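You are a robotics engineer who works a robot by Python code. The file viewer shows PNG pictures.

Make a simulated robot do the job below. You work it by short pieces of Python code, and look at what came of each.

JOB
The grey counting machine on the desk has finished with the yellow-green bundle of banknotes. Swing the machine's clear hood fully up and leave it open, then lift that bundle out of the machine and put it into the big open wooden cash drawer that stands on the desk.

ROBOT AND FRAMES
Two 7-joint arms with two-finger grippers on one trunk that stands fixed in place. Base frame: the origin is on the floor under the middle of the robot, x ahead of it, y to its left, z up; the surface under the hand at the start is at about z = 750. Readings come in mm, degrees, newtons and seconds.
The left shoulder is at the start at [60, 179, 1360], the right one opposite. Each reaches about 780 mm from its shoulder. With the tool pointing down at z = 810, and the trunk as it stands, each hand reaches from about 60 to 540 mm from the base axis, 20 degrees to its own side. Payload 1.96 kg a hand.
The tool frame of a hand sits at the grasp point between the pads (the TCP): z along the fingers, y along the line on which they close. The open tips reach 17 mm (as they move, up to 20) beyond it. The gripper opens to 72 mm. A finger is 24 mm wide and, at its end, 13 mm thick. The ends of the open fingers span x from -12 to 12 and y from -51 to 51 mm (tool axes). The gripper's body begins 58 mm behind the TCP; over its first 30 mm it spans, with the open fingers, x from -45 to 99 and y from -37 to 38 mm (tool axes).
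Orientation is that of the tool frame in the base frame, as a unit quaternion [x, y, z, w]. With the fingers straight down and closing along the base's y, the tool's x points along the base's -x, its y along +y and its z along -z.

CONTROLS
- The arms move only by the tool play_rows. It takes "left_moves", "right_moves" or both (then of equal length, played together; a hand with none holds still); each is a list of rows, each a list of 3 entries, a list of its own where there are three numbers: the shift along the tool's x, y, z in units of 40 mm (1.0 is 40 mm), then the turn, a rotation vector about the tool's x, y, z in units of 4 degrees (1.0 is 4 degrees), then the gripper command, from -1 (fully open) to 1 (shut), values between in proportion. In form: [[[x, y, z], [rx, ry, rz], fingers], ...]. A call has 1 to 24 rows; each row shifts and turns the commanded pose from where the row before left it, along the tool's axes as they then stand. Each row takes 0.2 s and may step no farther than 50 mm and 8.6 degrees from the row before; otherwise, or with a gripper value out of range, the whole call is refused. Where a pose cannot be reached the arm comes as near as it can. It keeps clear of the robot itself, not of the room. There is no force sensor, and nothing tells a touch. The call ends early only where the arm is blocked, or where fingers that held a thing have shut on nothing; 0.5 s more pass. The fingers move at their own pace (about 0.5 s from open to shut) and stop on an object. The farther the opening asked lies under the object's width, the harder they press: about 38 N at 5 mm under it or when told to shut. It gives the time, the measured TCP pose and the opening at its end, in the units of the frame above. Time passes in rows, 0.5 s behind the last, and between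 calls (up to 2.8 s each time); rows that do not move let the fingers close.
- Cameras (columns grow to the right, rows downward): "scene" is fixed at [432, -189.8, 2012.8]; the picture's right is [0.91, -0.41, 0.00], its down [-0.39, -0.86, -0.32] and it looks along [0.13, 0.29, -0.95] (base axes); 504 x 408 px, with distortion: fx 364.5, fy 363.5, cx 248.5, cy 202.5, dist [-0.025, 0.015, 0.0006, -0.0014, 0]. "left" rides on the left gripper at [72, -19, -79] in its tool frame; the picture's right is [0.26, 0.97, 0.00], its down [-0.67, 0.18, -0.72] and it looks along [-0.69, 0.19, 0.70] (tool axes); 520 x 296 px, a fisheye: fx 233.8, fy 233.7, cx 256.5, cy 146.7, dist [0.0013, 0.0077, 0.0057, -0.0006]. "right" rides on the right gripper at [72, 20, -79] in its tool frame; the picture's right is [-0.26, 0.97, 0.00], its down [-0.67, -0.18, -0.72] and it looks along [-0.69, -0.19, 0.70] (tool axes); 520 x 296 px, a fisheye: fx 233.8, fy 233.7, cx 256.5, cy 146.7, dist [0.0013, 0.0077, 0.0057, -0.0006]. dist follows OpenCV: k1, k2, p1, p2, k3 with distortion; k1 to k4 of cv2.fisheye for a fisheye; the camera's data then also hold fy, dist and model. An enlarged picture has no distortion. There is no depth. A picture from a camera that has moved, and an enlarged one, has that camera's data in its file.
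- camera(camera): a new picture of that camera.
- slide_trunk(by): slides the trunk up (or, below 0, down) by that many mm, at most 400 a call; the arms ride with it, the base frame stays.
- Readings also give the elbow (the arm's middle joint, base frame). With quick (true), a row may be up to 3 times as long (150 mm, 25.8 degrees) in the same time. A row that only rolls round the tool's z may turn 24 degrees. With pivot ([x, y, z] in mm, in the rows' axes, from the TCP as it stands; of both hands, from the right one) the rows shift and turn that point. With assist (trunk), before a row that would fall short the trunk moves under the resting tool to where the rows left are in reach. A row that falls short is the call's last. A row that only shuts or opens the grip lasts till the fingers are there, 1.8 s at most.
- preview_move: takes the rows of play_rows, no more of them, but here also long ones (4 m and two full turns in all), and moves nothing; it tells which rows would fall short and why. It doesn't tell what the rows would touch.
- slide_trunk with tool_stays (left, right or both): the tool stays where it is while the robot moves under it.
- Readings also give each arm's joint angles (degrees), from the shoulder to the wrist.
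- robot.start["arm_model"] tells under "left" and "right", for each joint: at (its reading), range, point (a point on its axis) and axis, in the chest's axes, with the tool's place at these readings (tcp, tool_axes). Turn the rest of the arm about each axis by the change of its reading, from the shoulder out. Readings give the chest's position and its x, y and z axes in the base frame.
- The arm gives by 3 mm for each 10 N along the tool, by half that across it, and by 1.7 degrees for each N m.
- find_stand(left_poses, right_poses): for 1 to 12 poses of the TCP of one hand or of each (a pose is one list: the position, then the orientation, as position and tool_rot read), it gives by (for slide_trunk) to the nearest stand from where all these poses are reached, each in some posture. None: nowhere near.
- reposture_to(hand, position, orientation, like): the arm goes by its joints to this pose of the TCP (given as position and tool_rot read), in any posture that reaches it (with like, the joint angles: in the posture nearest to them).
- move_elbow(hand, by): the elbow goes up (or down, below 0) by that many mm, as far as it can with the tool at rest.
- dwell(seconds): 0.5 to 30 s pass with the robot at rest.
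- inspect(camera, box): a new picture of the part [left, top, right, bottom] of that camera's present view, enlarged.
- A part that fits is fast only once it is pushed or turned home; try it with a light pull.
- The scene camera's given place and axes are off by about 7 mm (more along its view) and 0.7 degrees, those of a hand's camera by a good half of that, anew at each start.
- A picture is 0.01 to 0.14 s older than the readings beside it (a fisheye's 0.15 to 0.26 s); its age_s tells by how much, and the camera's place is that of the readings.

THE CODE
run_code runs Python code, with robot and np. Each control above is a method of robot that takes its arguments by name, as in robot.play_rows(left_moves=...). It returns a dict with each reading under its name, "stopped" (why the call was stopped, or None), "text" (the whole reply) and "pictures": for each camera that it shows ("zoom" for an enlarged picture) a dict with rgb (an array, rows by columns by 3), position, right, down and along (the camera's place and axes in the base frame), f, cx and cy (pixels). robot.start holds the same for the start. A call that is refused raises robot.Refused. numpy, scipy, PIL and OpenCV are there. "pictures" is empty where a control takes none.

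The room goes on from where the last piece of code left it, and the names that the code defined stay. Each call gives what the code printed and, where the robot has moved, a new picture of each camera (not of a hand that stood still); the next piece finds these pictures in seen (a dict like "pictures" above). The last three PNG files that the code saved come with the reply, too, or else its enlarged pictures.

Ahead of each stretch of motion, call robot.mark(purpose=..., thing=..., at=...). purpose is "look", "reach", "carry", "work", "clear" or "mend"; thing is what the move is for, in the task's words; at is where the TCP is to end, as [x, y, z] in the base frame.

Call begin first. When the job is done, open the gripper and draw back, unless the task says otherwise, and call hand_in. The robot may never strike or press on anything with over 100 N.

Request:
begin()

```text
The code runs in /workdir/runs/start0.
t: 0.0
left_position: [253.2, 369.1, 1234.6]
left_tool_rot: [-0.001, 1.0, 0.0, 0.001]
left_grip_width: 72.1
left_joint angles: [36.5, -0.2, -8.0, 137.7, -0.1, 42.5, -44.5]
left_elbow: [82.4, 202.7, 1629.0]
right_position: [274.3, 51.3, 1286.6]
right_tool_rot: [0.0, 1.0, 0.0, 0.001]
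right_grip_width: 72.1
right_joint angles: [-42.3, 0.7, 4.8, 124.9, -0.1, 54.4, 47.1]
right_elbow: [84.0, -151.2, 1625.7]
trunk travel left (down, up): [-905.0, 85.0]
chest position: [0.0, 1.2, 1359.9]
chest axes: [[1.0, -0.0002, -0.0006], [0.0002, 1.0, -0.0009], [0.0006, 0.0009, 1.0]]
at 0 s; pictures: scene, right, left
```

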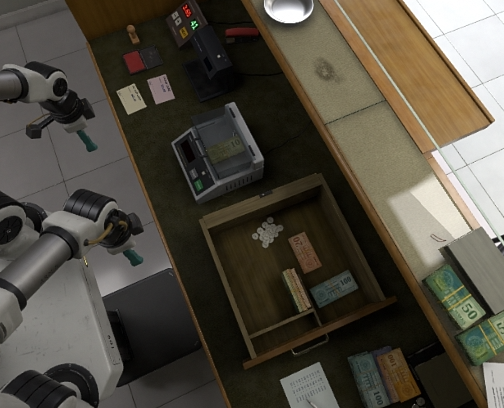

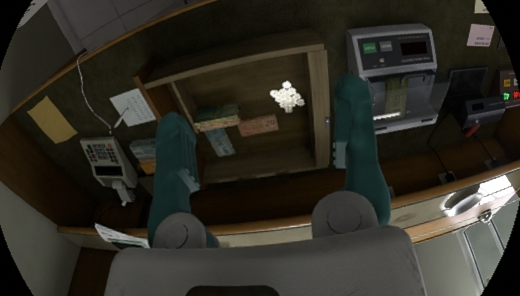

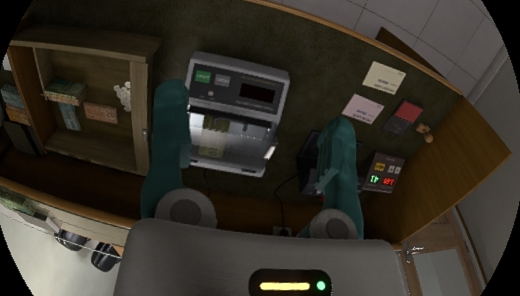

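```python
print(robot.start.keys())
print(robot.start['arm_model'])
for k,v in robot.start['pictures'].items():
    print(k,{a:b for a,b in v.items() if a!='rgb'})
a=robot.inspect(camera='scene',box=[160,90,280,210])
b=robot.inspect(camera='left',box=[170,40,310,190])
c=robot.inspect(camera='right',box=[335,15,455,140])
for r in (a,b,c):
    print(r['text']); print({a:(b if a!='rgb' else b.shape) for a,b in r['pictures']['zoom'].items()})
```

```text
dict_keys(['stopped', 'text', 't', 'left_position', 'left_tool_rot', 'left_grip_width', 'left_joint angles', 'left_elbow', 'right_position', 'right_tool_rot', 'right_grip_width', 'right_joint angles', 'right_elbow', 'trunk travel left (down, up)', 'chest position', 'chest axes', 'pictures', 'arm_model'])
{'left': {'at': [36.54, -0.23, -8.01, 137.69, -0.05, 42.54, -44.52], 'range': [[-129.0, 129.0], [-18.0, 155.0], [-147.0, 147.0], [2.0, 147.0], [-164.0, 164.0], [-115.0, 55.0], [-172.0, 172.0]], 'point': [[59.3, 177.4, -99.4], [59.2, 177.3, 0.6], [58.9, 177.0, 81.6], [82.8, 200.6, 270.7], [149.2, 266.0, 220.3], [252.0, 367.1, 63.6], [252.0, 367.2, -6.4]], 'axis': [[-0.0006, -0.0009, 1.0], [-0.5954, 0.8034, 0.0004], [0.0038, 0.0033, -1.0], [-0.7016, 0.7126, -0.0003], [-0.4825, -0.4747, 0.7361], [-0.7011, 0.7131, 0.0003], [-0.0005, -0.0009, 1.0]], 'slides': [False, False, False, False, False, False, False], 'tcp': [252.1, 367.3, -124.4], 'tool_axes': [[-1.0, 0.0, -0.0005], [0.0, 1.0, 0.0009], [0.0005, 0.0009, -1.0]]}, 'right': {'at': [-42.27, 0.71, 4.76, 124.92, -0.06, 54.36, 47.06], 'range': [[-129.0, 129.0], [-18.0, 155.0], [-147.0, 147.0], [2.0, 147.0], [-164.0, 164.0], [-115.0, 55.0], [-172.0, 172.0]], 'point': [[59.3, -179.7, -99.7], [59.2, -179.8, 0.3], [59.9, -179.2, 81.2], [85.1, -152.5, 269.8], [154.3, -78.2, 239.6],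 [272.2, 48.6, 115.8], [272.2, 48.7, 45.8]], 'axis': [[0.0006, 0.0009, -1.0], [-0.6727, 0.7399, 0.0003], [0.0086, 0.0074, 0.9999], [-0.7317, 0.6816, 0.0012], [0.5539, 0.5957, -0.5817], [-0.7321, 0.6812, 0.0004], [0.0005, 0.0012, -1.0]], 'slides': [False, False, False, False, False, False, False], 'tcp': [272.3, 48.9, -72.2], 'tool_axes': [[-1.0, -0.0001, -0.0005], [-0.0001, 1.0, 0.0012], [0.0005, 0.0012, -1.0]]}}
scene {'position': array([ 432. , -189.8, 2012.8]), 'right': array([ 0.9101, -0.4144,  0.    ]), 'down': array([-0.3927, -0.8625, -0.3191]), 'along': array([ 0.1322,  0.2904, -0.9477]), 'f': 364.5, 'cx': 248.5, 'cy': 202.5, 'fy': 363.5, 'dist': array([-0.025 ,  0.015 ,  0.0006, -0.0014,  0.    ]), 'model': 'radial', 'age_s': 0.053}
right {'position': array([ 202.4,   72.4, 1365.5]), 'right': array([2.620e-01, 9.651e-01, 2.000e-04]), 'down': array([ 0.6749, -0.1833,  0.7148]), 'along': array([ 0.6898, -0.1871, -0.6994]), 'f': 233.8, 'cx': 256.5, 'cy': 146.7, 'fy': 233.7, 'dist': array([ 0.0013,  0.0077,  0.0057, -0.0006]), 'model': 'fisheye', 'age_s': 0.205}
left {'position': array([ 182.2,  349.9, 1311.8]), 'right': array([-2.635e-01,  9.646e-01, -7.000e-04]), 'down': array([0.6748, 0.1849, 0.7145]), 'along': array([ 0.6893,  0.1877, -0.6996]), 'f': 233.8, 'cx': 256.5, 'cy': 146.7, 'fy': 233.7, 'dist': array([ 0.0013,  0.0077,  0.0057, -0.0006]), 'model': 'fisheye', 'age_s': 0.19}
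3.38 times; it has an f, cx and cy of its own
{'position': array([ 432. , -189.8, 2012.8]), 'right': array([ 0.9101, -0.4144,  0.    ]), 'down': array([-0.3927, -0.8625, -0.3191]), 'along': array([ 0.1322,  0.2904, -0.9477]), 'f': 1232.6, 'cx': 348.3, 'cy': 382.8, 'age_s': 0.053, 'rgb': (408, 504, 3)}
3.12 times; it has an f, cx and cy of its own
{'position': array([ 182.2,  349.9, 1311.8]), 'right': array([-2.635e-01,  9.646e-01, -7.000e-04]), 'down': array([0.6748, 0.1849, 0.7145]), 'along': array([ 0.6893,  0.1877, -0.6996]), 'f': 729.5, 'cx': 321.1, 'cy': 376.6, 'age_s': 0.19, 'rgb': (520, 520, 3)}
2.31 times; it has an f, cx and cy of its own
{'position': array([ 202.4,   72.4, 1365.5]), 'right': array([2.620e-01, 9.651e-01, 2.000e-04]), 'down': array([ 0.6749, -0.1833,  0.7148]), 'along': array([ 0.6898, -0.1871, -0.6994]), 'f': 540.7, 'cx': -188.9, 'cy': 503.0, 'age_s': 0.205, 'rgb': (520, 520, 3)}
at 0 s; pictures: 002_zoom.png, 003_zoom.png, 004_zoom.png
```

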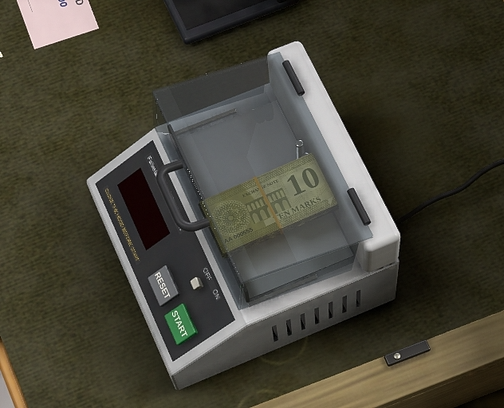

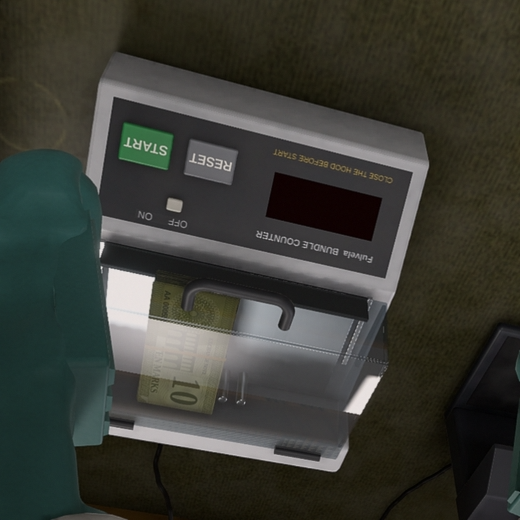

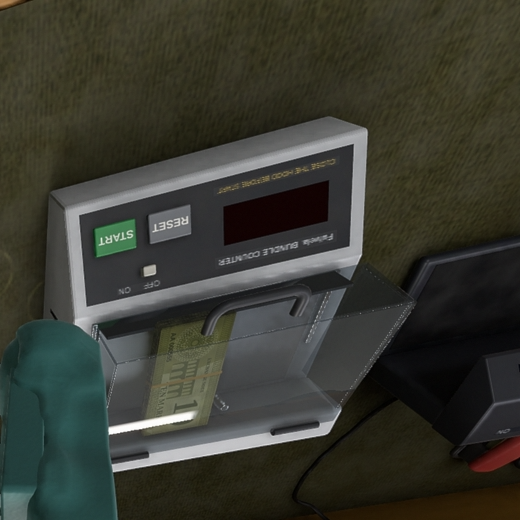

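```python
from PIL import Image, ImageDraw
import cv2
from scipy.spatial.transform import Rotation as Rot
from scipy.optimize import least_squares
np.set_printoptions(precision=1,suppress=True)
Z={}
Z['s0']=a['pictures']['zoom'];Z['l0']=b['pictures']['zoom'];Z['r0']=c['pictures']['zoom']
def zoom(name,cam,box):
    r=robot.inspect(camera=cam,box=box); Z[name]=r['pictures']['zoom']; print(name,r['text'].split('\n')[0]); return Z[name]
def show(name,scale=2,gamma=0.7,crop=None,fn=None,marks=None):
    p=Z[name] if isinstance(name,str) else name
    im=(255*(p['rgb']/255.)**gamma).astype(np.uint8)
    x0=y0=0
    if crop: x0,y0,x1,y1=crop; im=im[y0:y1,x0:x1]
    I=Image.fromarray(im).resize((im.shape[1]*scale,im.shape[0]*scale),Image.BICUBIC)
    d=ImageDraw.Draw(I)
    st=50 if scale<4 else 20
    for u in range((x0//st+1)*st,x0+im.shape[1],st):
        X=(u-x0+.5)*scale; d.line([X,0,X,8],fill='red'); d.text((X+2,8),str(u),fill='red')
    for v in range((y0//st+1)*st,y0+im.shape[0],st):
        Y=(v-y0+.5)*scale; d.line([0,Y,8,Y],fill='red'); d.text((10,Y-5),str(v),fill='red')
    if marks is not None:
        for (u,v) in marks:
            X=(u-x0+.5)*scale;Y=(v-y0+.5)*scale
            d.ellipse([X-2,Y-2,X+2,Y+2],outline='red')
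    I.save(fn or f'v_{name}.png')
def ray(p,u,v):
    x=(u-p['cx'])/p['f']; y=(v-p['cy'])/p.get('fy',p['f'])
    if 'dist' in p:
        K=np.array([[p['f'],0,p['cx']],[0,p['fy'],p['cy']],[0,0,1.]])
        pt=np.array([[[u,v]]],float)
        if p['model']=='fisheye': x,y=cv2.fisheye.undistortPoints(pt,K,np.array(p['dist']))[0,0]
        else: x,y=cv2.undistortPoints(pt,K,np.array(p['dist']))[0,0]
    d=x*np.array(p['right'])+y*np.array(p['down'])+np.array(p['along'])
    return np.array(p['position'],float),d/np.linalg.norm(d)
def proj(p,P):
    P=np.atleast_2d(np.array(P,float))-p['position']
    C=np.stack([P@p['right'],P@p['down'],P@p['along']],1)
    if 'dist' in p:
        K=np.array([[p['f'],0,p['cx']],[0,p['fy'],p['cy']],[0,0,1.]])
        if p['model']=='fisheye': return cv2.fisheye.projectPoints(C[None],np.zeros(3),np.zeros(3),K,np.array(p['dist']))[0][0]
        return cv2.projectPoints(C,np.zeros(3),np.zeros(3),K,np.array(p['dist']))[0][:,0]
    return np.stack([p['cx']+p['f']*C[:,0]/C[:,2],p['cy']+p['f']*C[:,1]/C[:,2]],1)
def tri(*obs):
    A=np.zeros((3,3));B=np.zeros(3);rs=[]
    for n,u,v in obs:
        o,d=ray(Z[n],u,v);M=np.eye(3)-np.outer(d,d);A+=M;B+=M@o;rs.append((o,M))
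    P=np.linalg.solve(A,B)
    return P,np.array([np.linalg.norm(M@(P-o)) for o,M in rs])
def onz(n,u,v,z):
    o,d=ray(Z[n],u,v);return o+d*(z-o[2])/d[2]
for k in ('scene','left','right'): Z[k+'0']=robot.start['pictures'][k]
zoom('s1','scene',[182,100,266,182]); zoom('l1','left',[185,95,285,180]); zoom('r1','right',[355,60,445,135])
for n in ('s1','l1','r1'): show(n)
```

```text
s1 4.95 times; it has an f, cx and cy of its own
l1 4.99 times; it has an f, cx and cy of its own
r1 3.41 times; it has an f, cx and cy of its own
at 0 s; pictures: v_s1.png, v_l1.png, v_r1.png
```

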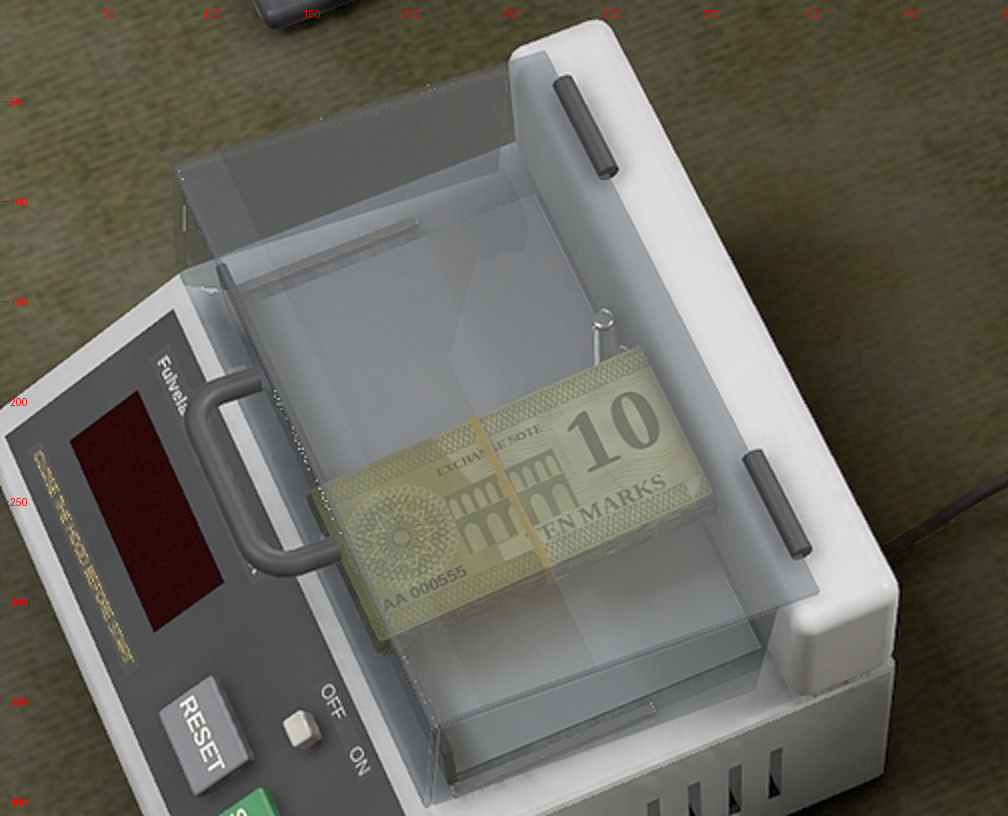

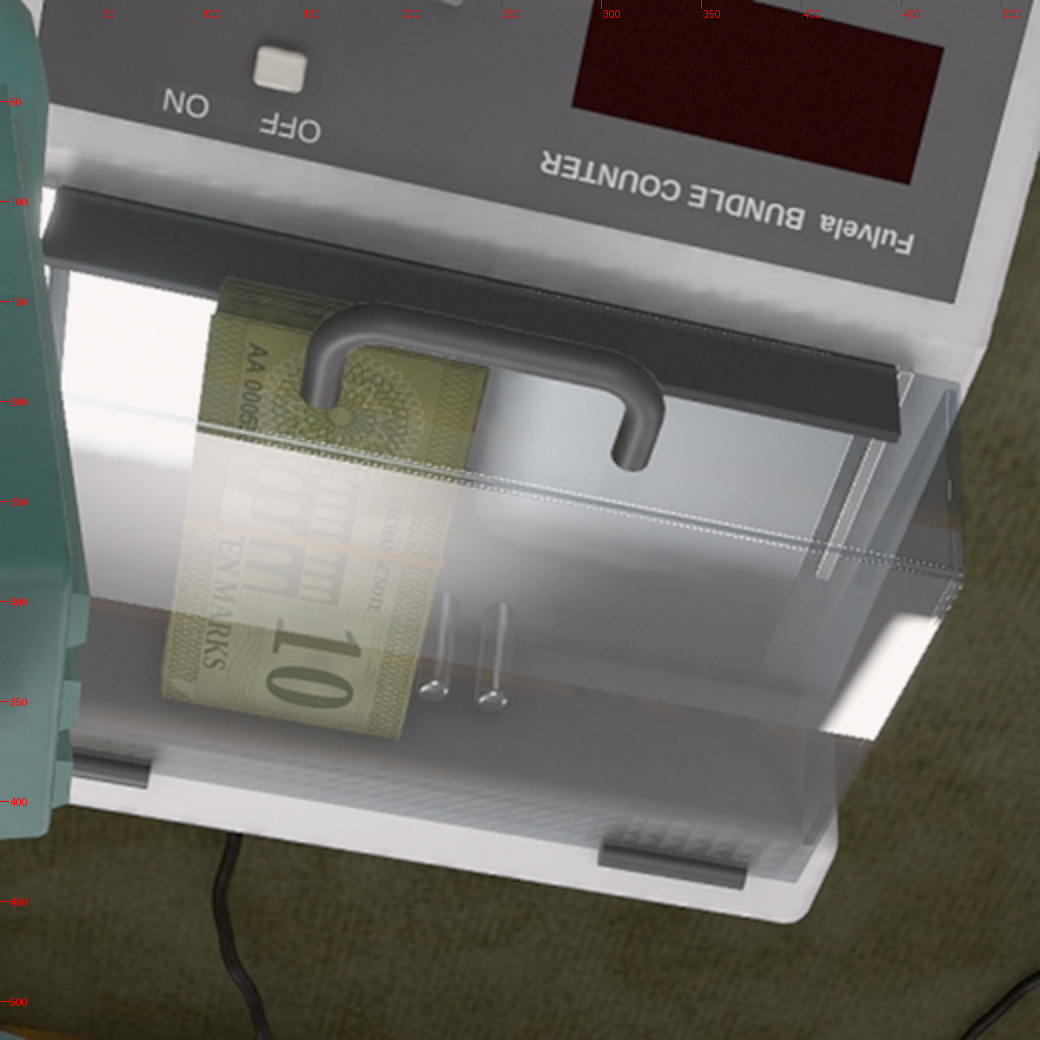

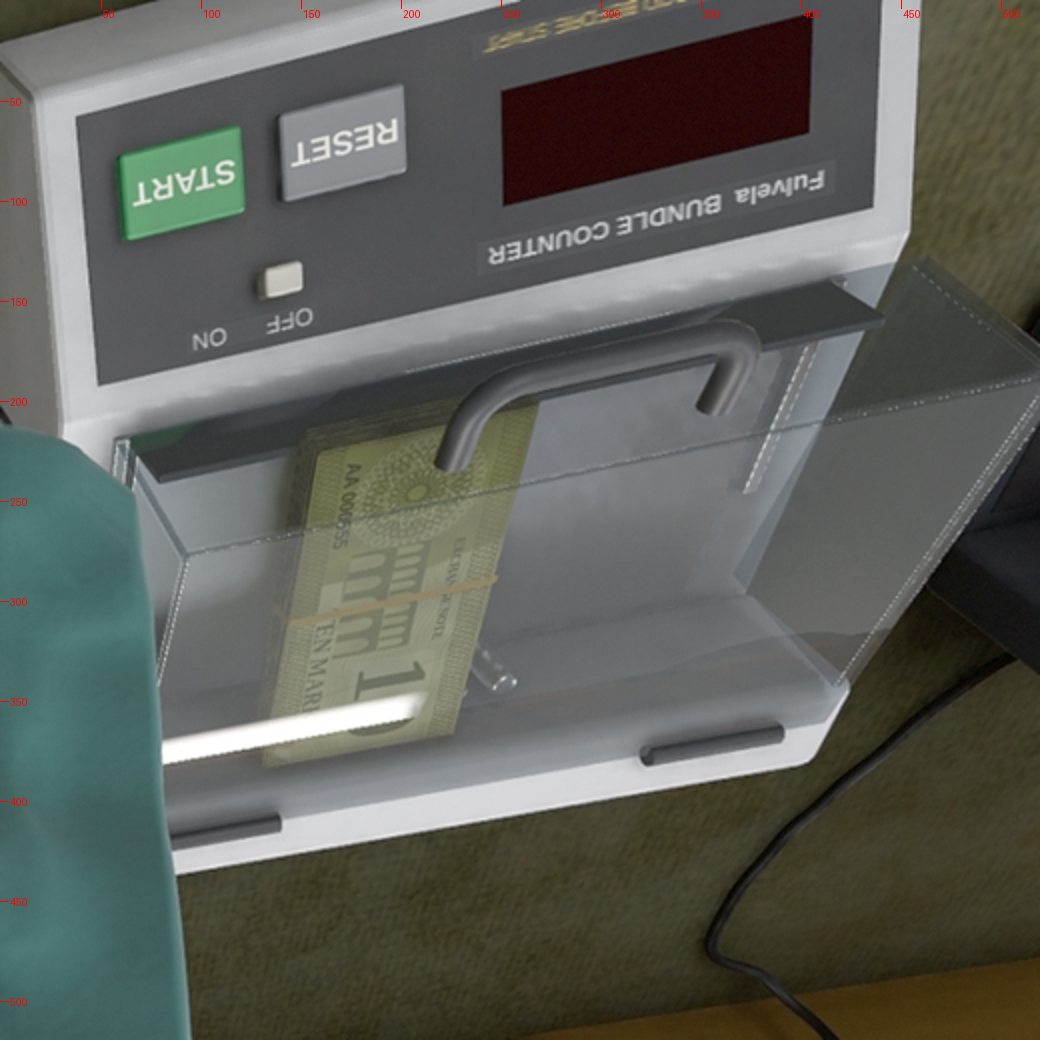

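```python
F={
'hLl':[(562,78),(745,878),(783,733)],
'hLr':[(609,174),(600,855),(645,756)],
'hRl':[(752,453),(150,775),(281,823)],
'rootL':[(262,380),(629,463),(711,408)],
'rootR':[(338,550),(318,400),(449,464)],
'd1':[(138,391),(910,185),(809,132)],
'd2':[(224,582),(571,106),(504,206)],
'd3':[(70,440),(944,47),(812,15)],
'bFR':[(378,641),(211,314),(317,451)],
'bFL':[(309,493),(489,367),(540,402)],
'bBL':[(641,346),(400,739),(453,733)],
'bBR':[(712,492),(161,697),(263,768)],
'pin':[(603,319),(492,700),(507,683)],
'sw':[(298,727),(280,70),(283,279)],
'panBL':[(174,310),(954,303),(873,207)],
'hoodTFL':[(176,165),(964,578),(1052,372)],
}
OB={k:[(n,u/2-.5,v/2-.5) for n,(u,v) in zip(('s1','l1','r1'),vv)] for k,vv in F.items()}
for k,o in OB.items():
    print(k,*tri(*o),' LR:',*tri(*o[1:]))
zoom('s2','scene',[190,160,410,380]); show('s2')
zoom('l2','left',[0,20,180,200]); show('l2')
zoom('r2','right',[130,30,350,200]); show('r2')
```

```text
hLl [667.7 484.7 920.1] [4.1 4.3 1.7]  LR: [657.7 478.2 927. ] [0.7 0.7]
hLr [667.6 443.4 919.5] [3.6 3.1 1.7]  LR: [660.9 439.2 923.9] [0.2 0.2]
hRl [667.2 324.5 919.6] [4.3 3.8 1.6]  LR: [659.8 321.4 924.2] [0.3 0.3]
rootL [527.3 418.8 920.5] [3.7 3.2 2.3]  LR: [520.8 414.4 926.4] [0.5 0.5]
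rootR [526.2 348.6 921.5] [3.9 3.  2.4]  LR: [520.7 345.6 926.1] [0.7 0.7]
d1 [491.5 477.6 841.2] [3.9 3.5 2.3]  LR: [485.  471.8 849.3] [0.3 0.3]
d2 [491.1 393.3 841.7] [4.2 3.4 2.4]  LR: [485.3 389.4 848.3] [0.4 0.4]
d3 [462.1 477.3 826.2] [4.3 3.8 1.9]  LR: [456.4 471.5 833.9] [0. 0.]
bFR [527.2 322.1 899.1] [4.6 3.1 2.9]  LR: [522.  319.2 903.3] [1. 1.]
bFL [527.6 384.9 897.6] [3.6 3.1 2.1]  LR: [521.5 381.3 903.4] [0.3 0.3]
bBL [653.1 385.4 904.5] [3.8 3.4 1.5]  LR: [646.2 381.9 909.3] [0.2 0.2]
bBR [652.1 323.  905.3] [4.6 3.1 1.9]  LR: [647.4 320.2 907.8] [0.2 0.2]
pin [648.  408.4 889.8] [3.9 3.8 1.9]  LR: [639.5 403.9 896.2] [0.2 0.2]
sw [493.2 326.3 850.4] [4.5 3.1 2.7]  LR: [488.3 323.4 855.3] [0.8 0.8]
panBL [515.  496.3 852.5] [3.9 3.8 2.1]  LR: [507.7 489.8 860.9] [0. 0.]
hoodTFL [531.2 499.3 932.6] [4.6 3.8 1.8]  LR: [525.4 493.4 937.4] [0.1 0.1]
s2 1.84 times; it has an f, cx and cy of its own
l2 0.88 times; it has an f, cx and cy of its own
r2 1.97 times; it has an f, cx and cy of its own
at 0 s; pictures: v_s2.png, v_l2.png, v_r2.png
```

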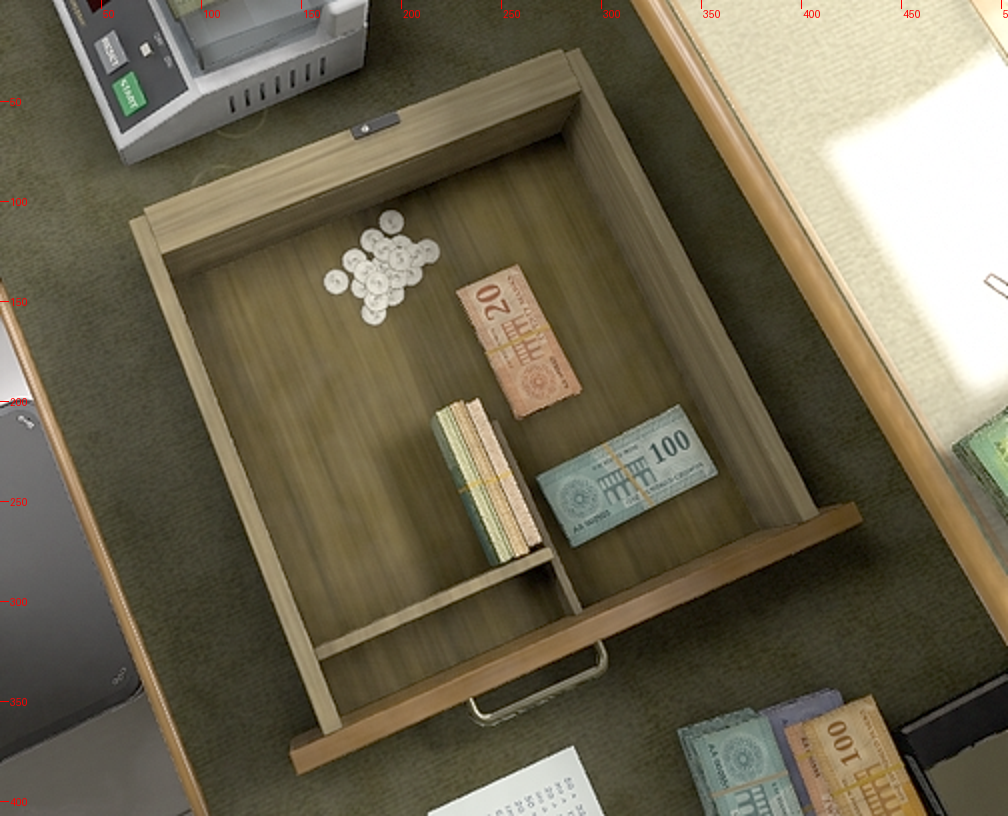

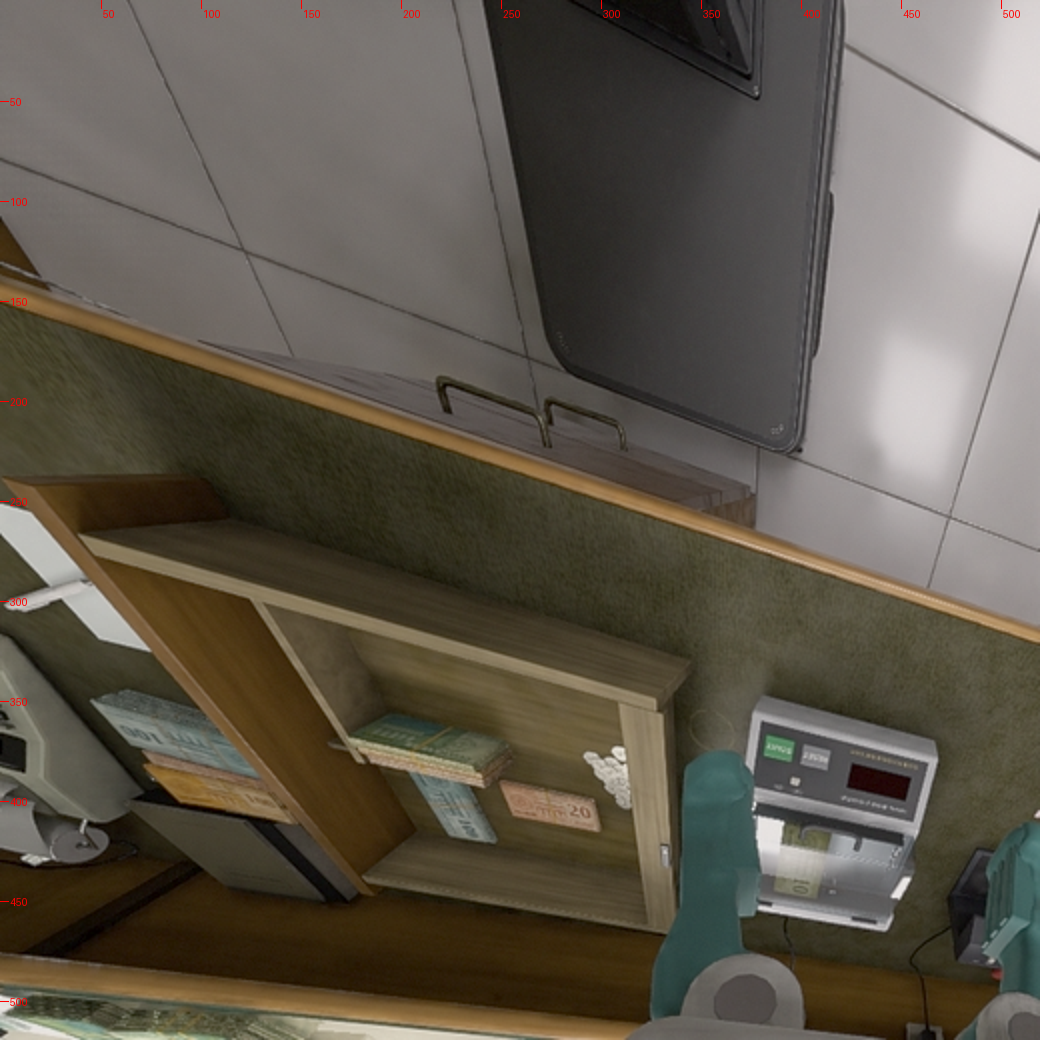

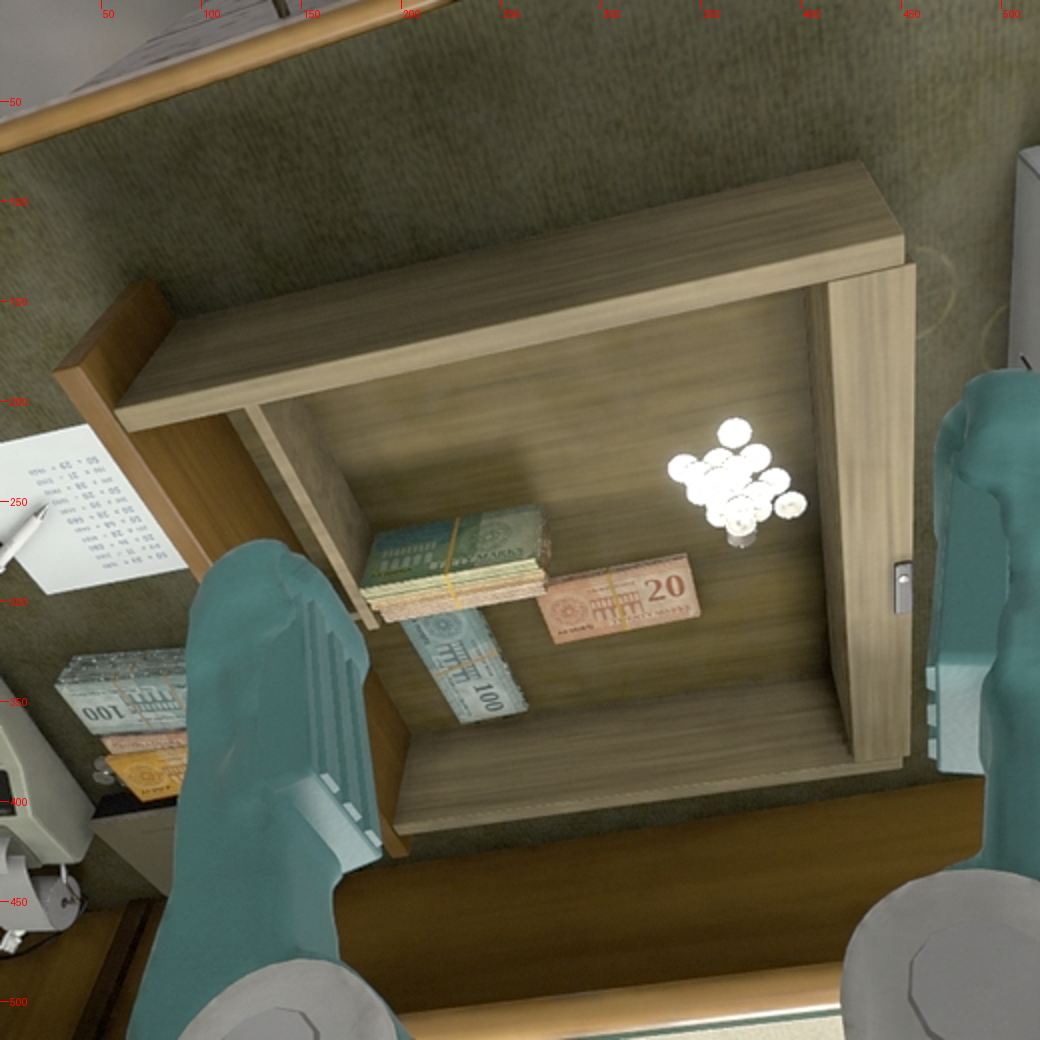

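```python
G={
'dFLtop':[(130,220),(659,711),(904,236)],
'dFRtop':[(324,735),(79,535),(115,408)],
'divF':[(318,654),(257,601),(252,406)],
'dBRtopIn':[(804,521),(366,877),(396,823)],
'faceF':[(297,774),(1,478),(54,372)],
'n20a':[(457,290),(597,796),(687,556)],
'n20b':[(520,265),(600,831),(700,615)],
'n20c':[(581,390),(513,817),(555,643)],
'n100a':[(680,405),(496,842),(527,711)],
'n100b':[(718,473),(451,836),(461,724)],
'lock':[(366,128),(666,852),(903,578)],
}
for k,vv in G.items():
    OB[k]=[(n,u/2-.5,v/2-.5) for n,(u,v) in zip(('s2','l2','r2'),vv)]
    print(k,*tri(*OB[k]),' LR:',*tri(*OB[k][1:]))
OB['coinF']=[('s2',336/2-.5,281/2-.5),('r2',735/2-.5,433/2-.5)]
OB['coinL']=[('s2',391/2-.5,222/2-.5),('r2',790/2-.5,505/2-.5)]
OB['coinR']=[('s2',373/2-.5,312/2-.5),('r2',684/2-.5,468/2-.5)]
OB['dFLbot']=[('l2',692/2-.5,660/2-.5),('r2',861/2-.5,161/2-.5)]
for k in ('coinF','coinL','coinR','dFLbot'): print(k,*tri(*OB[k]))
print('hoodBFL',*tri(('l1',963/2,382/2),('r1',925/2,258/2)))
print('lipTL',*tri(('l1',900/2,437/2),('r1',884/2,320/2)))
print('lipBL',*tri(('l1',895/2,366/2),('r1',829/2,280/2)))
print('bFRbot',*tri(('l1',223/2,277/2),('r1',303/2,431/2)))
print('stack',*tri(('s2',433/2,412/2),('r2',541/2,564/2)))
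print('rail in',*tri(('s2',162/2,254/2),('r2',829/2,282/2)))
zoom('s3','scene',[45,95,115,165]); show('s3')
zoom('s4','scene',[90,205,160,275]); show('s4')
zoom('s5','scene',[150,0,400,200]); show('s5')
```

```text
dFLtop [419.1 172.1 875.4] [1.7 6.5 7.7]  LR: [418.9 171.3 874.7] [7.1 7.1]
dFRtop [ 397.4 -281.1  868.7] [4.2 2.4 6.2]  LR: [ 396.5 -284.1  866.8] [4.2 4.2]
divF [ 428.3 -221.2  834.1] [ 7.4 10.4  3.2]  LR: [ 437.7 -230.3  821.5] [6.1 6.1]
dBRtopIn [ 828.5 -299.4  864.1] [4.9 2.  6.1]  LR: [ 833.1 -306.2  859.1] [3.6 3.6]
faceF [ 366.9 -297.3  872.6] [3.9 2.  5.7]  LR: [ 366.1 -300.9  870.3] [3.7 3.7]
n20a [674.5  11.6 754.2] [6.7 5.1 3.4]  LR: [675.9   7.5 749.5] [2.6 2.6]
n20b [739.    8.3 762.3] [5.7 2.7 3.4]  LR: [735.   7. 764.] [1. 1.]
n20c [ 735.2 -121.1  767.9] [4.6 2.1 5.6]  LR: [ 735.2 -123.7  765.9] [3.5 3.5]
n100a [ 811.8 -172.8  765.5] [6.3 1.6 4.9]  LR: [ 817.8 -180.2  757.7] [0.7 0.7]
n100b [ 812.6 -240.4  767.3] [5.8 0.4 5.6]  LR: [ 818.8 -248.4  759.5] [2.1 2.1]
lock [643.9 161.3 873.1] [5.3 2.5 3.1]  LR: [641.1 159.3 873.9] [0.9 0.9]
coinF [574.6  69.6 754.7] [3.9 3.9]
coinL [648.4 100.7 755.4] [3.8 3.8]
coinR [593.7  27.1 755.8] [4.2 4.2]
dFLbot [412.2 170.  756.4] [1. 1.]
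hoodBFL [515.6 493.7 881.7] [0.7 0.7]
lipTL [527.2 481.1 892.1] [0.4 0.4]
lipBL [525.1 480.3 868. ] [0.2 0.2]
bFRbot [521.5 320.1 891.4] [0.5 0.5]
stack [595.3 -86.5 833.1] [0.8 0.8]
rail in [433.7 134.6 858.6] [2.2 2.2]
s3 5.76 times; it has an f, cx and cy of its own
s4 5.80 times; it has an f, cx and cy of its own
s5 2.00 times; it has an f, cx and cy of its own
at 0 s; pictures: v_s3.png, v_s4.png, v_s5.png
```

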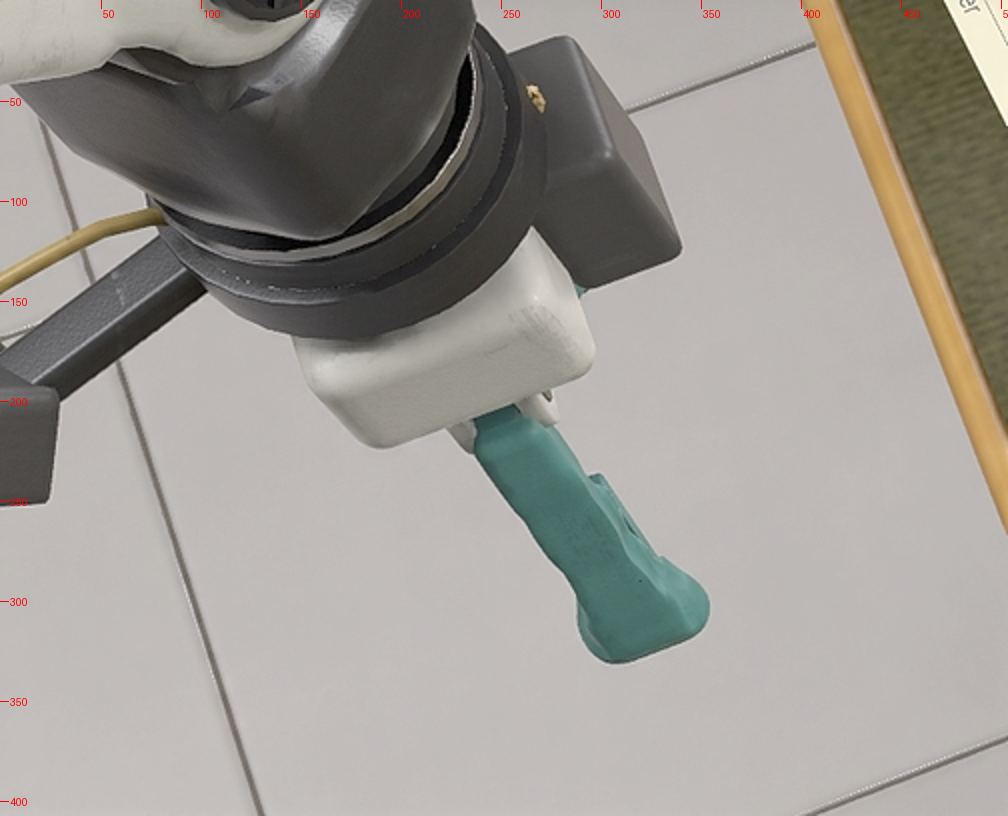

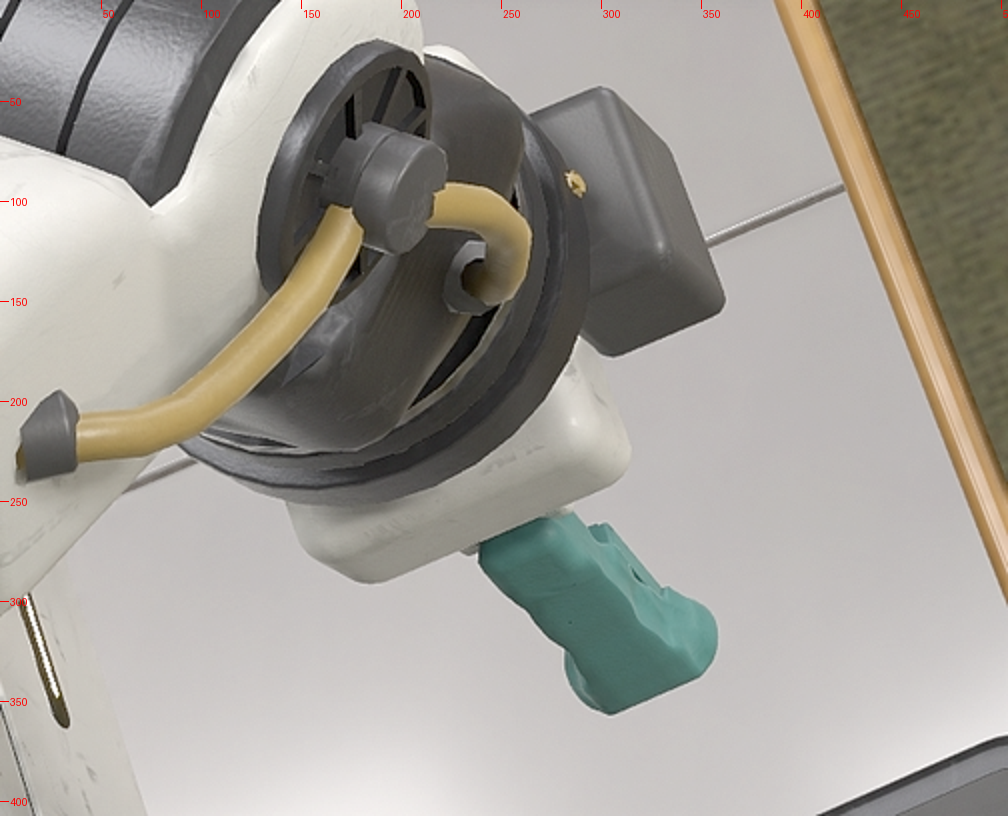

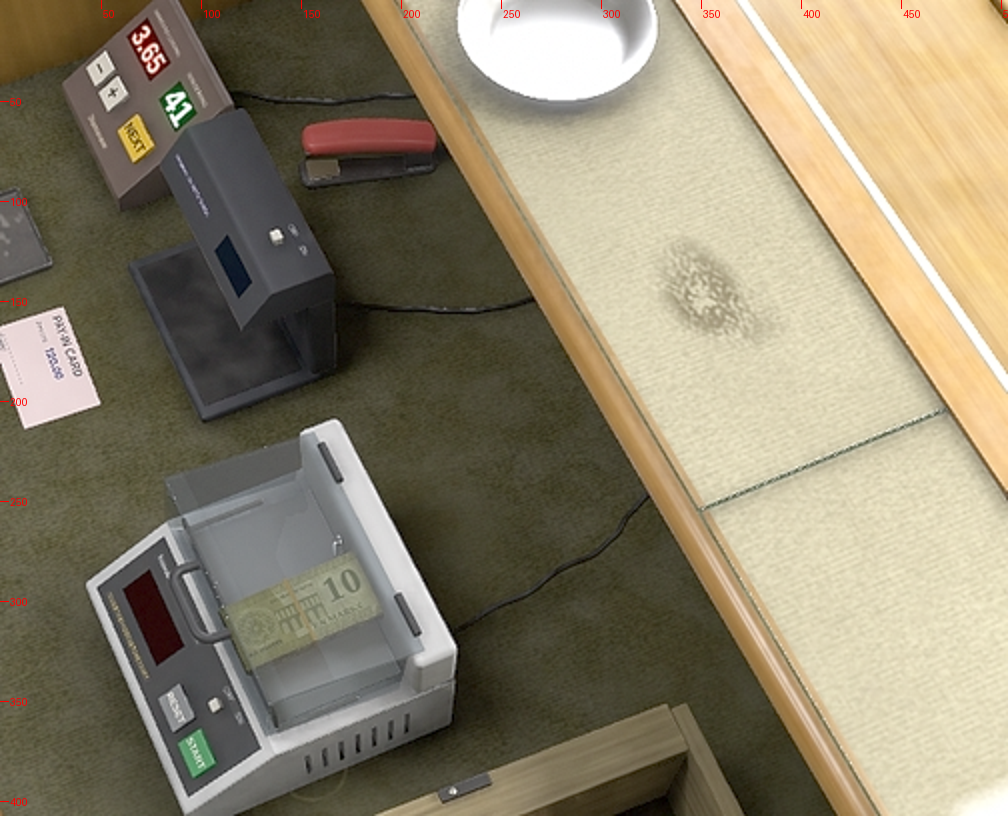

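```python
zoom('lf1','left',[100,70,240,230]); show('lf1')
zoom('lf2','left',[270,105,400,245]); show('lf2')
st=robot.start
RL=Rot.from_quat(st['left_tool_rot']).as_matrix(); PL=np.array(st['left_position'])
pts=[PL+RL@np.array(q) for q in [(12,-51,17),(-12,-51,17),(12,-36,17),(-12,-36,17),(-12,-36,0),(-12,-36,-20),(-45,0,-58)]]
show('s3',marks=proj(Z['s3'],pts))
```

```text
lf1 2.63 times; it has an f, cx and cy of its own
lf2 3.07 times; it has an f, cx and cy of its own
at 0 s; pictures: v_lf1.png, v_lf2.png, v_s3.png
```

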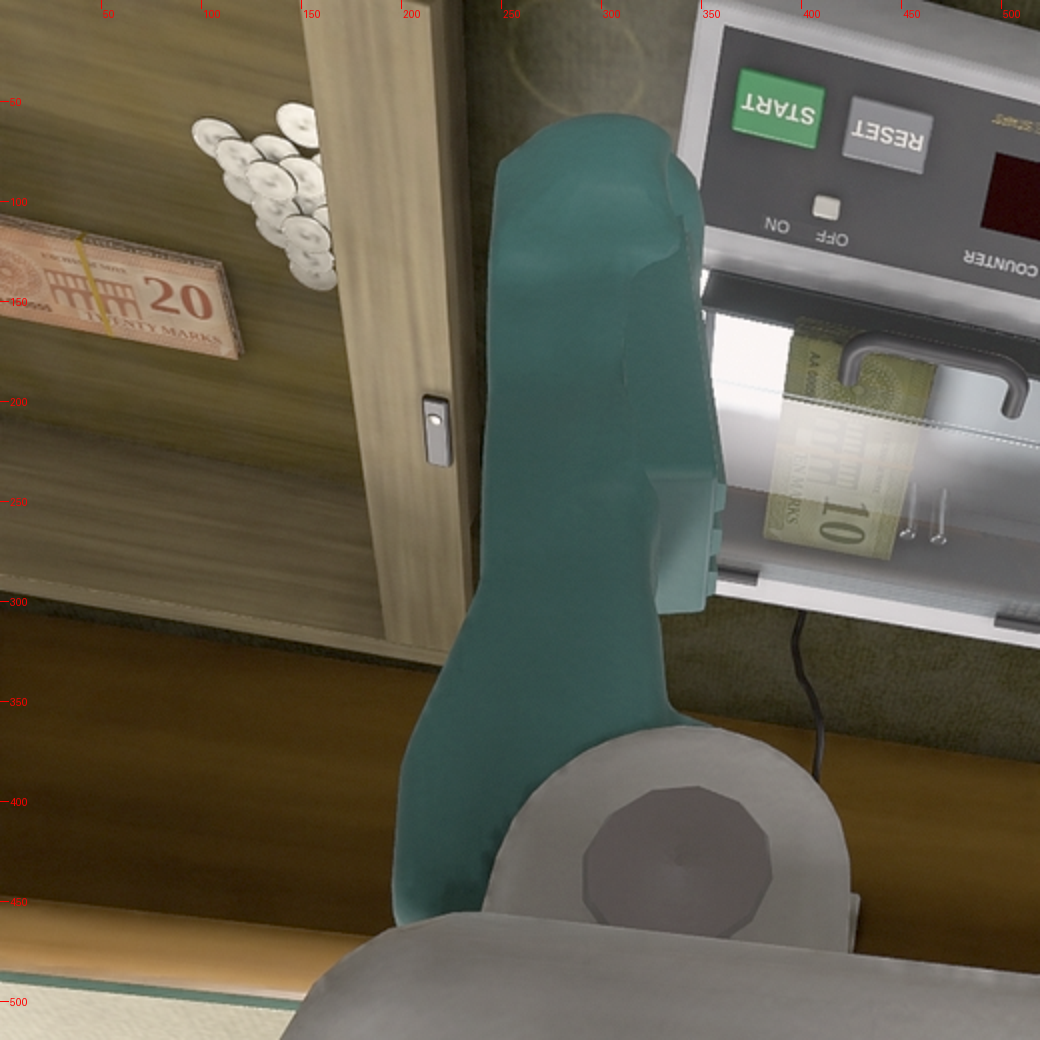

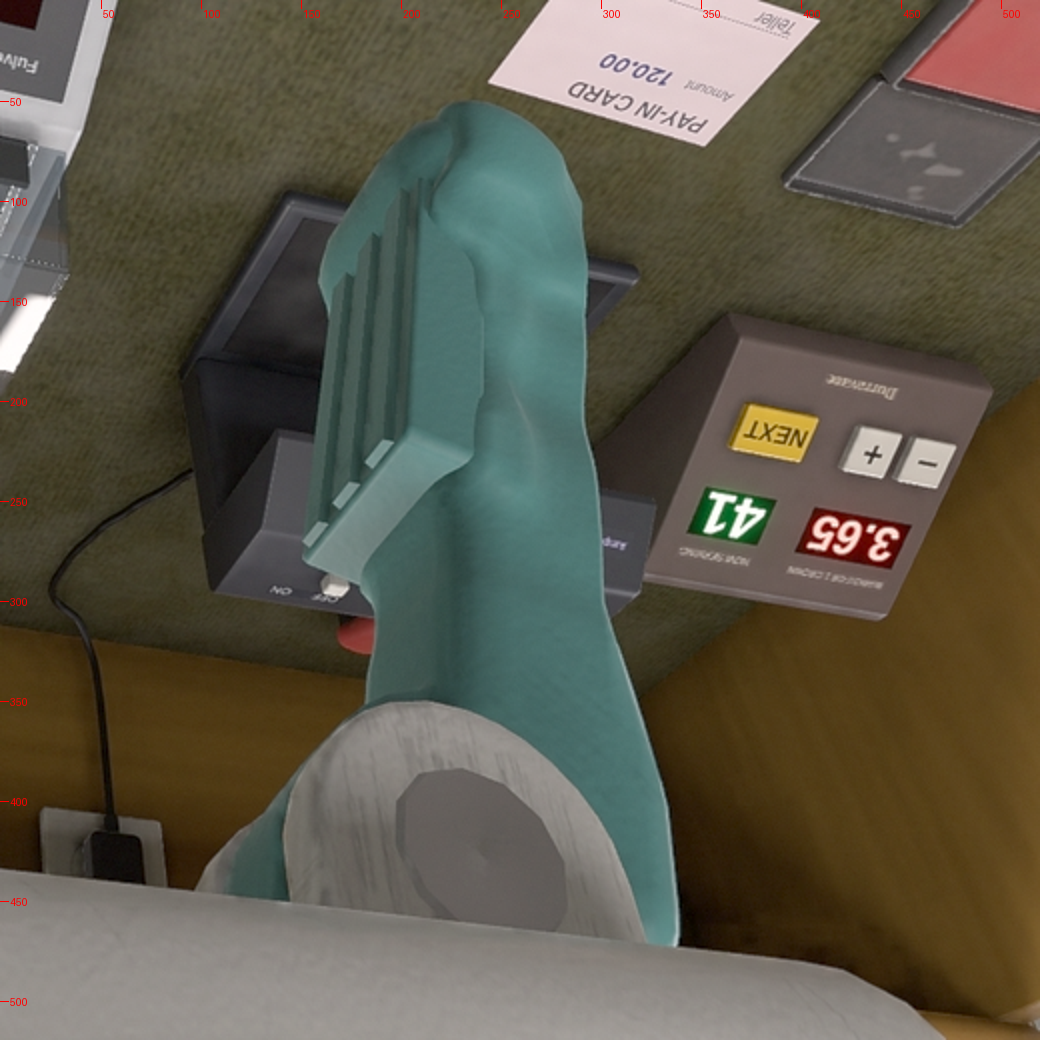

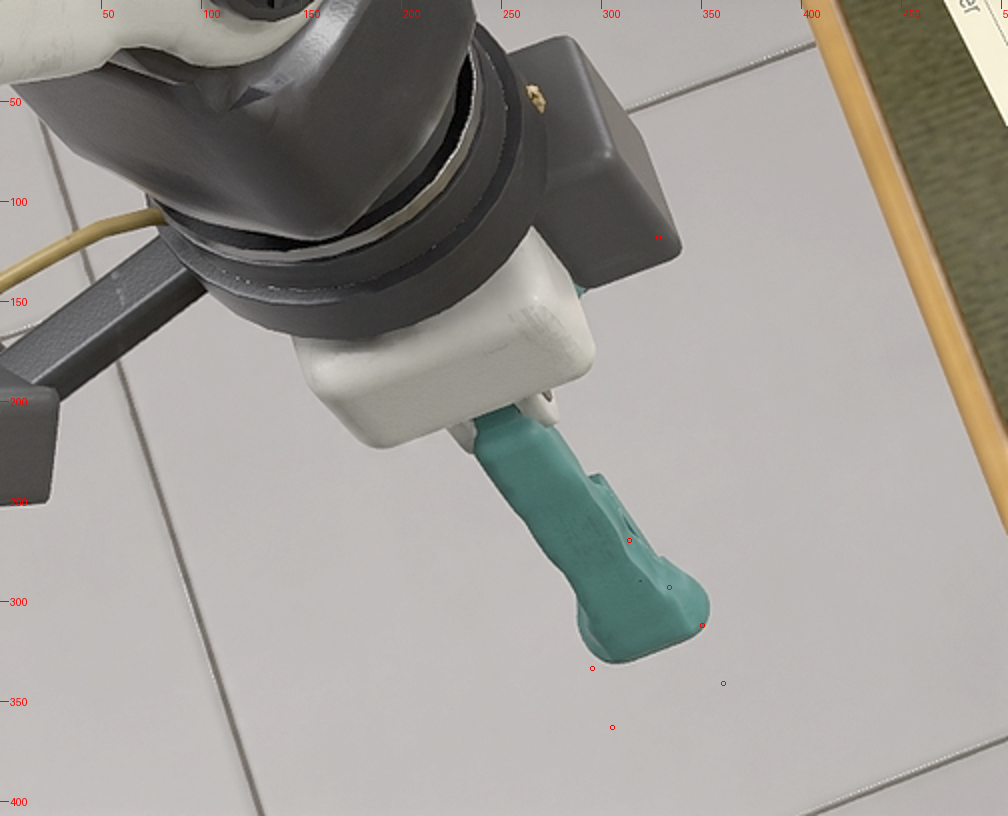

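```python
def ontoolx(n,u,v,x,P=PL,R=RL):
    o,d=ray(Z[n],u/2-.5,v/2-.5); o=R.T@(o-P); d=R.T@d; return o+d*(x-o[0])/d[0]
for x in (5,7,9,11):
    print(x,'hub',ontoolx('lf2',478,855,x),ontoolx('lf1',680,858,x),'ridge',ontoolx('lf2',386,441,x),ontoolx('lf2',422,182,x),ontoolx('lf1',724,485,x),ontoolx('lf1',700,260,x))
for x in (-5,-7): print(ontoolx('lf2',307,540,x),ontoolx('lf2',335,285,x),ontoolx('lf1',716,592,x))
print('mid ridge',ontoolx('lf2',343,494,0),ontoolx('lf2',367,243,0))
print('tip',ontoolx('lf2',470,102,10),ontoolx('lf1',610,114,10),ontoolx('lf2',380,170,0))

# bundle adjustment
GRP={}
def grp(n): return GRP.get(n,{'s':0,'l':1,'r':2}[n[0]])
def corr(p,e):
    R=np.stack([p['right'],p['down'],p['along']],1)
    q=dict(p); R2=R@Rot.from_rotvec(np.radians(e[3:])).as_matrix()
    q['position']=p['position']+R@e[:3]; q['right'],q['down'],q['along']=R2.T
    return q
def BA(OB,zs={},fixed={},sig=1.0):
    ks=list(OB); X0=np.concatenate([np.zeros(18)]+[fixed[k][0] if k in fixed else tri(*OB[k])[0] for k in ks])
    S=np.array([4,4,7,.45,.45,.45]+[2.3,2.3,3,.25,.25,.25]*2)
    def res(X):
        r=[X[:18]/S]; cams={}
        for i,k in enumerate(ks):
            P=X[18+3*i:21+3*i]
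            for n,u,v in OB[k]:
                if n not in cams: cams[n]=corr(Z[n],X[6*grp(n):6*grp(n)+6])
                r.append((proj(cams[n],P)[0]-(u,v))/sig)
            if k in zs: r.append([(P[2]-zs[k][0])/zs[k][1]])
            if k in fixed: r.append((P-fixed[k][0])/fixed[k][1])
        return np.concatenate(r)
    s=least_squares(res,X0,loss='soft_l1',f_scale=1.5)
    E=s.x[:18].reshape(3,6); PT={k:s.x[18+3*i:21+3*i] for i,k in enumerate(ks)}
    C=np.sqrt(np.diag(np.linalg.inv(s.jac.T@s.jac)))
    for i,k in enumerate(ks):
        print(k,PT[k],C[18+3*i:21+3*i],np.array([np.linalg.norm(proj(corr(Z[n],E[grp(n)]),PT[k])[0]-(u,v)) for n,u,v in OB[k]]))
    print(np.array2string(E,precision=2))
    return E,PT
for k in ('dFLtop','divF','dFLbot'): OB.pop(k,None)
OB['tipL']=[('s3',655/2-.5,650/2-.5)]; OB['tipR']=[('s4',652/2-.5,697/2-.5)]
RR=Rot.from_quat(st['right_tool_rot']).as_matrix(); PR=np.array(st['right_position'])
FIX={'tipL':(PL+RL@np.array([0,-49,13.]),np.array([1.5,2,2])),'tipR':(PR+RR@np.array([0,-49.5,12.]),np.array([1.5,2,2]))}
E,PT=BA(OB,fixed=FIX)
```

```text
5 hub [  5.   29.  -44.6] [  5.  -23.8 -44. ] ridge [  5.   30.4 -15.8] [ 5.  41.  14.3] [  5.  -27.  -15.7] [  5.  -33.9   9.4]
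7 hub [  7.   27.5 -45.6] [  7.  -23.6 -45. ] ridge [  7.   28.9 -17.7] [ 7.  39.2 11.5] [  7.  -26.7 -17.5] [  7.  -33.4   6.7]
9 hub [  9.   26.  -46.5] [  9.  -23.5 -46. ] ridge [  9.   27.4 -19.5] [ 9.  37.4  8.7] [  9.  -26.5 -19.4] [  9.  -33.    4.1]
11 hub [ 11.   24.6 -47.5] [ 11.  -23.3 -47. ] ridge [ 11.   25.9 -21.4] [11.  35.6  5.9] [ 11.  -26.2 -21.3] [ 11.  -32.5   1.5]
[ -5.   29.  -17.4] [-5.  37.2 10.7] [ -5.  -26.6 -17.3]
[ -7.   30.3 -15.8] [-7.  38.7 13. ] [ -7.  -26.8 -15.8]
mid ridge [  0.   29.5 -16.8] [ 0.  37.8 11. ]
tip [10.  44.3 20. ] [ 10.  -44.   20.3] [ 0.  41.5 21.6]
hLl [664.  478.7 921.3] [3.5 3.3 4.3] [0.8 1.1 1. ]
hLr [664.3 437.9 920.6] [3.4 3.  4.3] [0.6 1.1 0.6]
hRl [664.  319.6 920.5] [3.4 2.5 4.1] [0.7 1.  1.1]
rootL [525.4 414.  920.9] [2.6 2.7 4.1] [0.7 0.6 0.4]
rootR [524.5 344.2 921.7] [2.5 2.4 4. ] [0.5 0.5 0.4]
d1 [489.7 472.4 841.8] [2.7 3.2 4.9] [0.5 0.2 0.2]
d2 [489.5 388.6 841.8] [2.6 2.7 4.7] [0.2 0.3 0.5]
d3 [460.7 472.3 826.1] [2.5 3.2 5.1] [0.6 0.7 1.2]
bFR [525.5 317.6 899.4] [2.6 2.3 4.1] [0.7 0.4 0.9]
bFL [525.7 380.3 897.9] [2.6 2.6 4.2] [1.1 0.2 0.6]
bBL [650.  380.4 905.5] [3.3 2.7 4.3] [0.7 0.  0.5]
bBR [649.2 318.2 906.2] [3.3 2.5 4.2] [0.7 0.1 0.8]
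pin [644.8 403.  891. ] [3.4 2.9 4.4] [0.8 0.5 1.1]
sw [491.8 321.9 850.3] [2.5 2.4 4.5] [0.3 0.1 0.2]
panBL [512.8 490.8 853.4] [2.8 3.3 4.8] [0.4 0.2 0.4]
hoodTFL [529.8 494.  932.1] [2.8 3.2 4.2] [2.8 0.4 1.6]
dFRtop [ 396.8 -284.5  868.2] [2.7 3.7 4.8] [0.2 0.7 0.4]
dBRtopIn [ 824.8 -301.1  865.9] [5.3 4.2 5.7] [0.2 0.8 0.6]
faceF [ 366.5 -300.8  872.3] [2.6 3.7 4.8] [0.4 0.2 0.1]
n20a [671.7   8.3 760.5] [4.4 2.8 6.6] [0.5 2.2 1. ]
n20b [736.    5.2 764.4] [4.8 2.9 6.4] [0.2 0.4 0.2]
n20c [ 732.1 -124.   769. ] [4.7 3.3 6.3] [0.  0.9 0.4]
n100a [ 807.8 -174.8  769.5] [5.3 3.7 6.4] [0.5 0.6 0.6]
n100b [ 808.7 -242.2  770.5] [5.4 4.  6.4] [0.3 0.2 0.5]
lock [641.4 157.2 874.3] [3.8 2.4 5.1] [0.6 0.  0.4]
coinF [570.   64.1 763.8] [3.8 2.6 6.9] [0.2 0.1]
coinL [642.8  94.9 763.9] [4.3 2.7 6.9] [0.2 0.1]
coinR [589.1  22.3 764. ] [3.9 2.7 6.8] [0.2 0.2]
tipL [ 253.7  321.2 1222.2] [1.2 1.7 1.9] [0.1]
tipR [ 273.6    2.5 1275. ] [1.2 1.6 2. ] [0.1]
[[ 1.02  3.57  2.44 -0.22 -0.12  0.08]
 [ 0.36 -1.43 -1.16 -0.09 -0.17  0.05]
 [-0.7   1.76  4.9  -0.02  0.03 -0.24]]
at 0 s; pictures: none, as the robot has not moved
```

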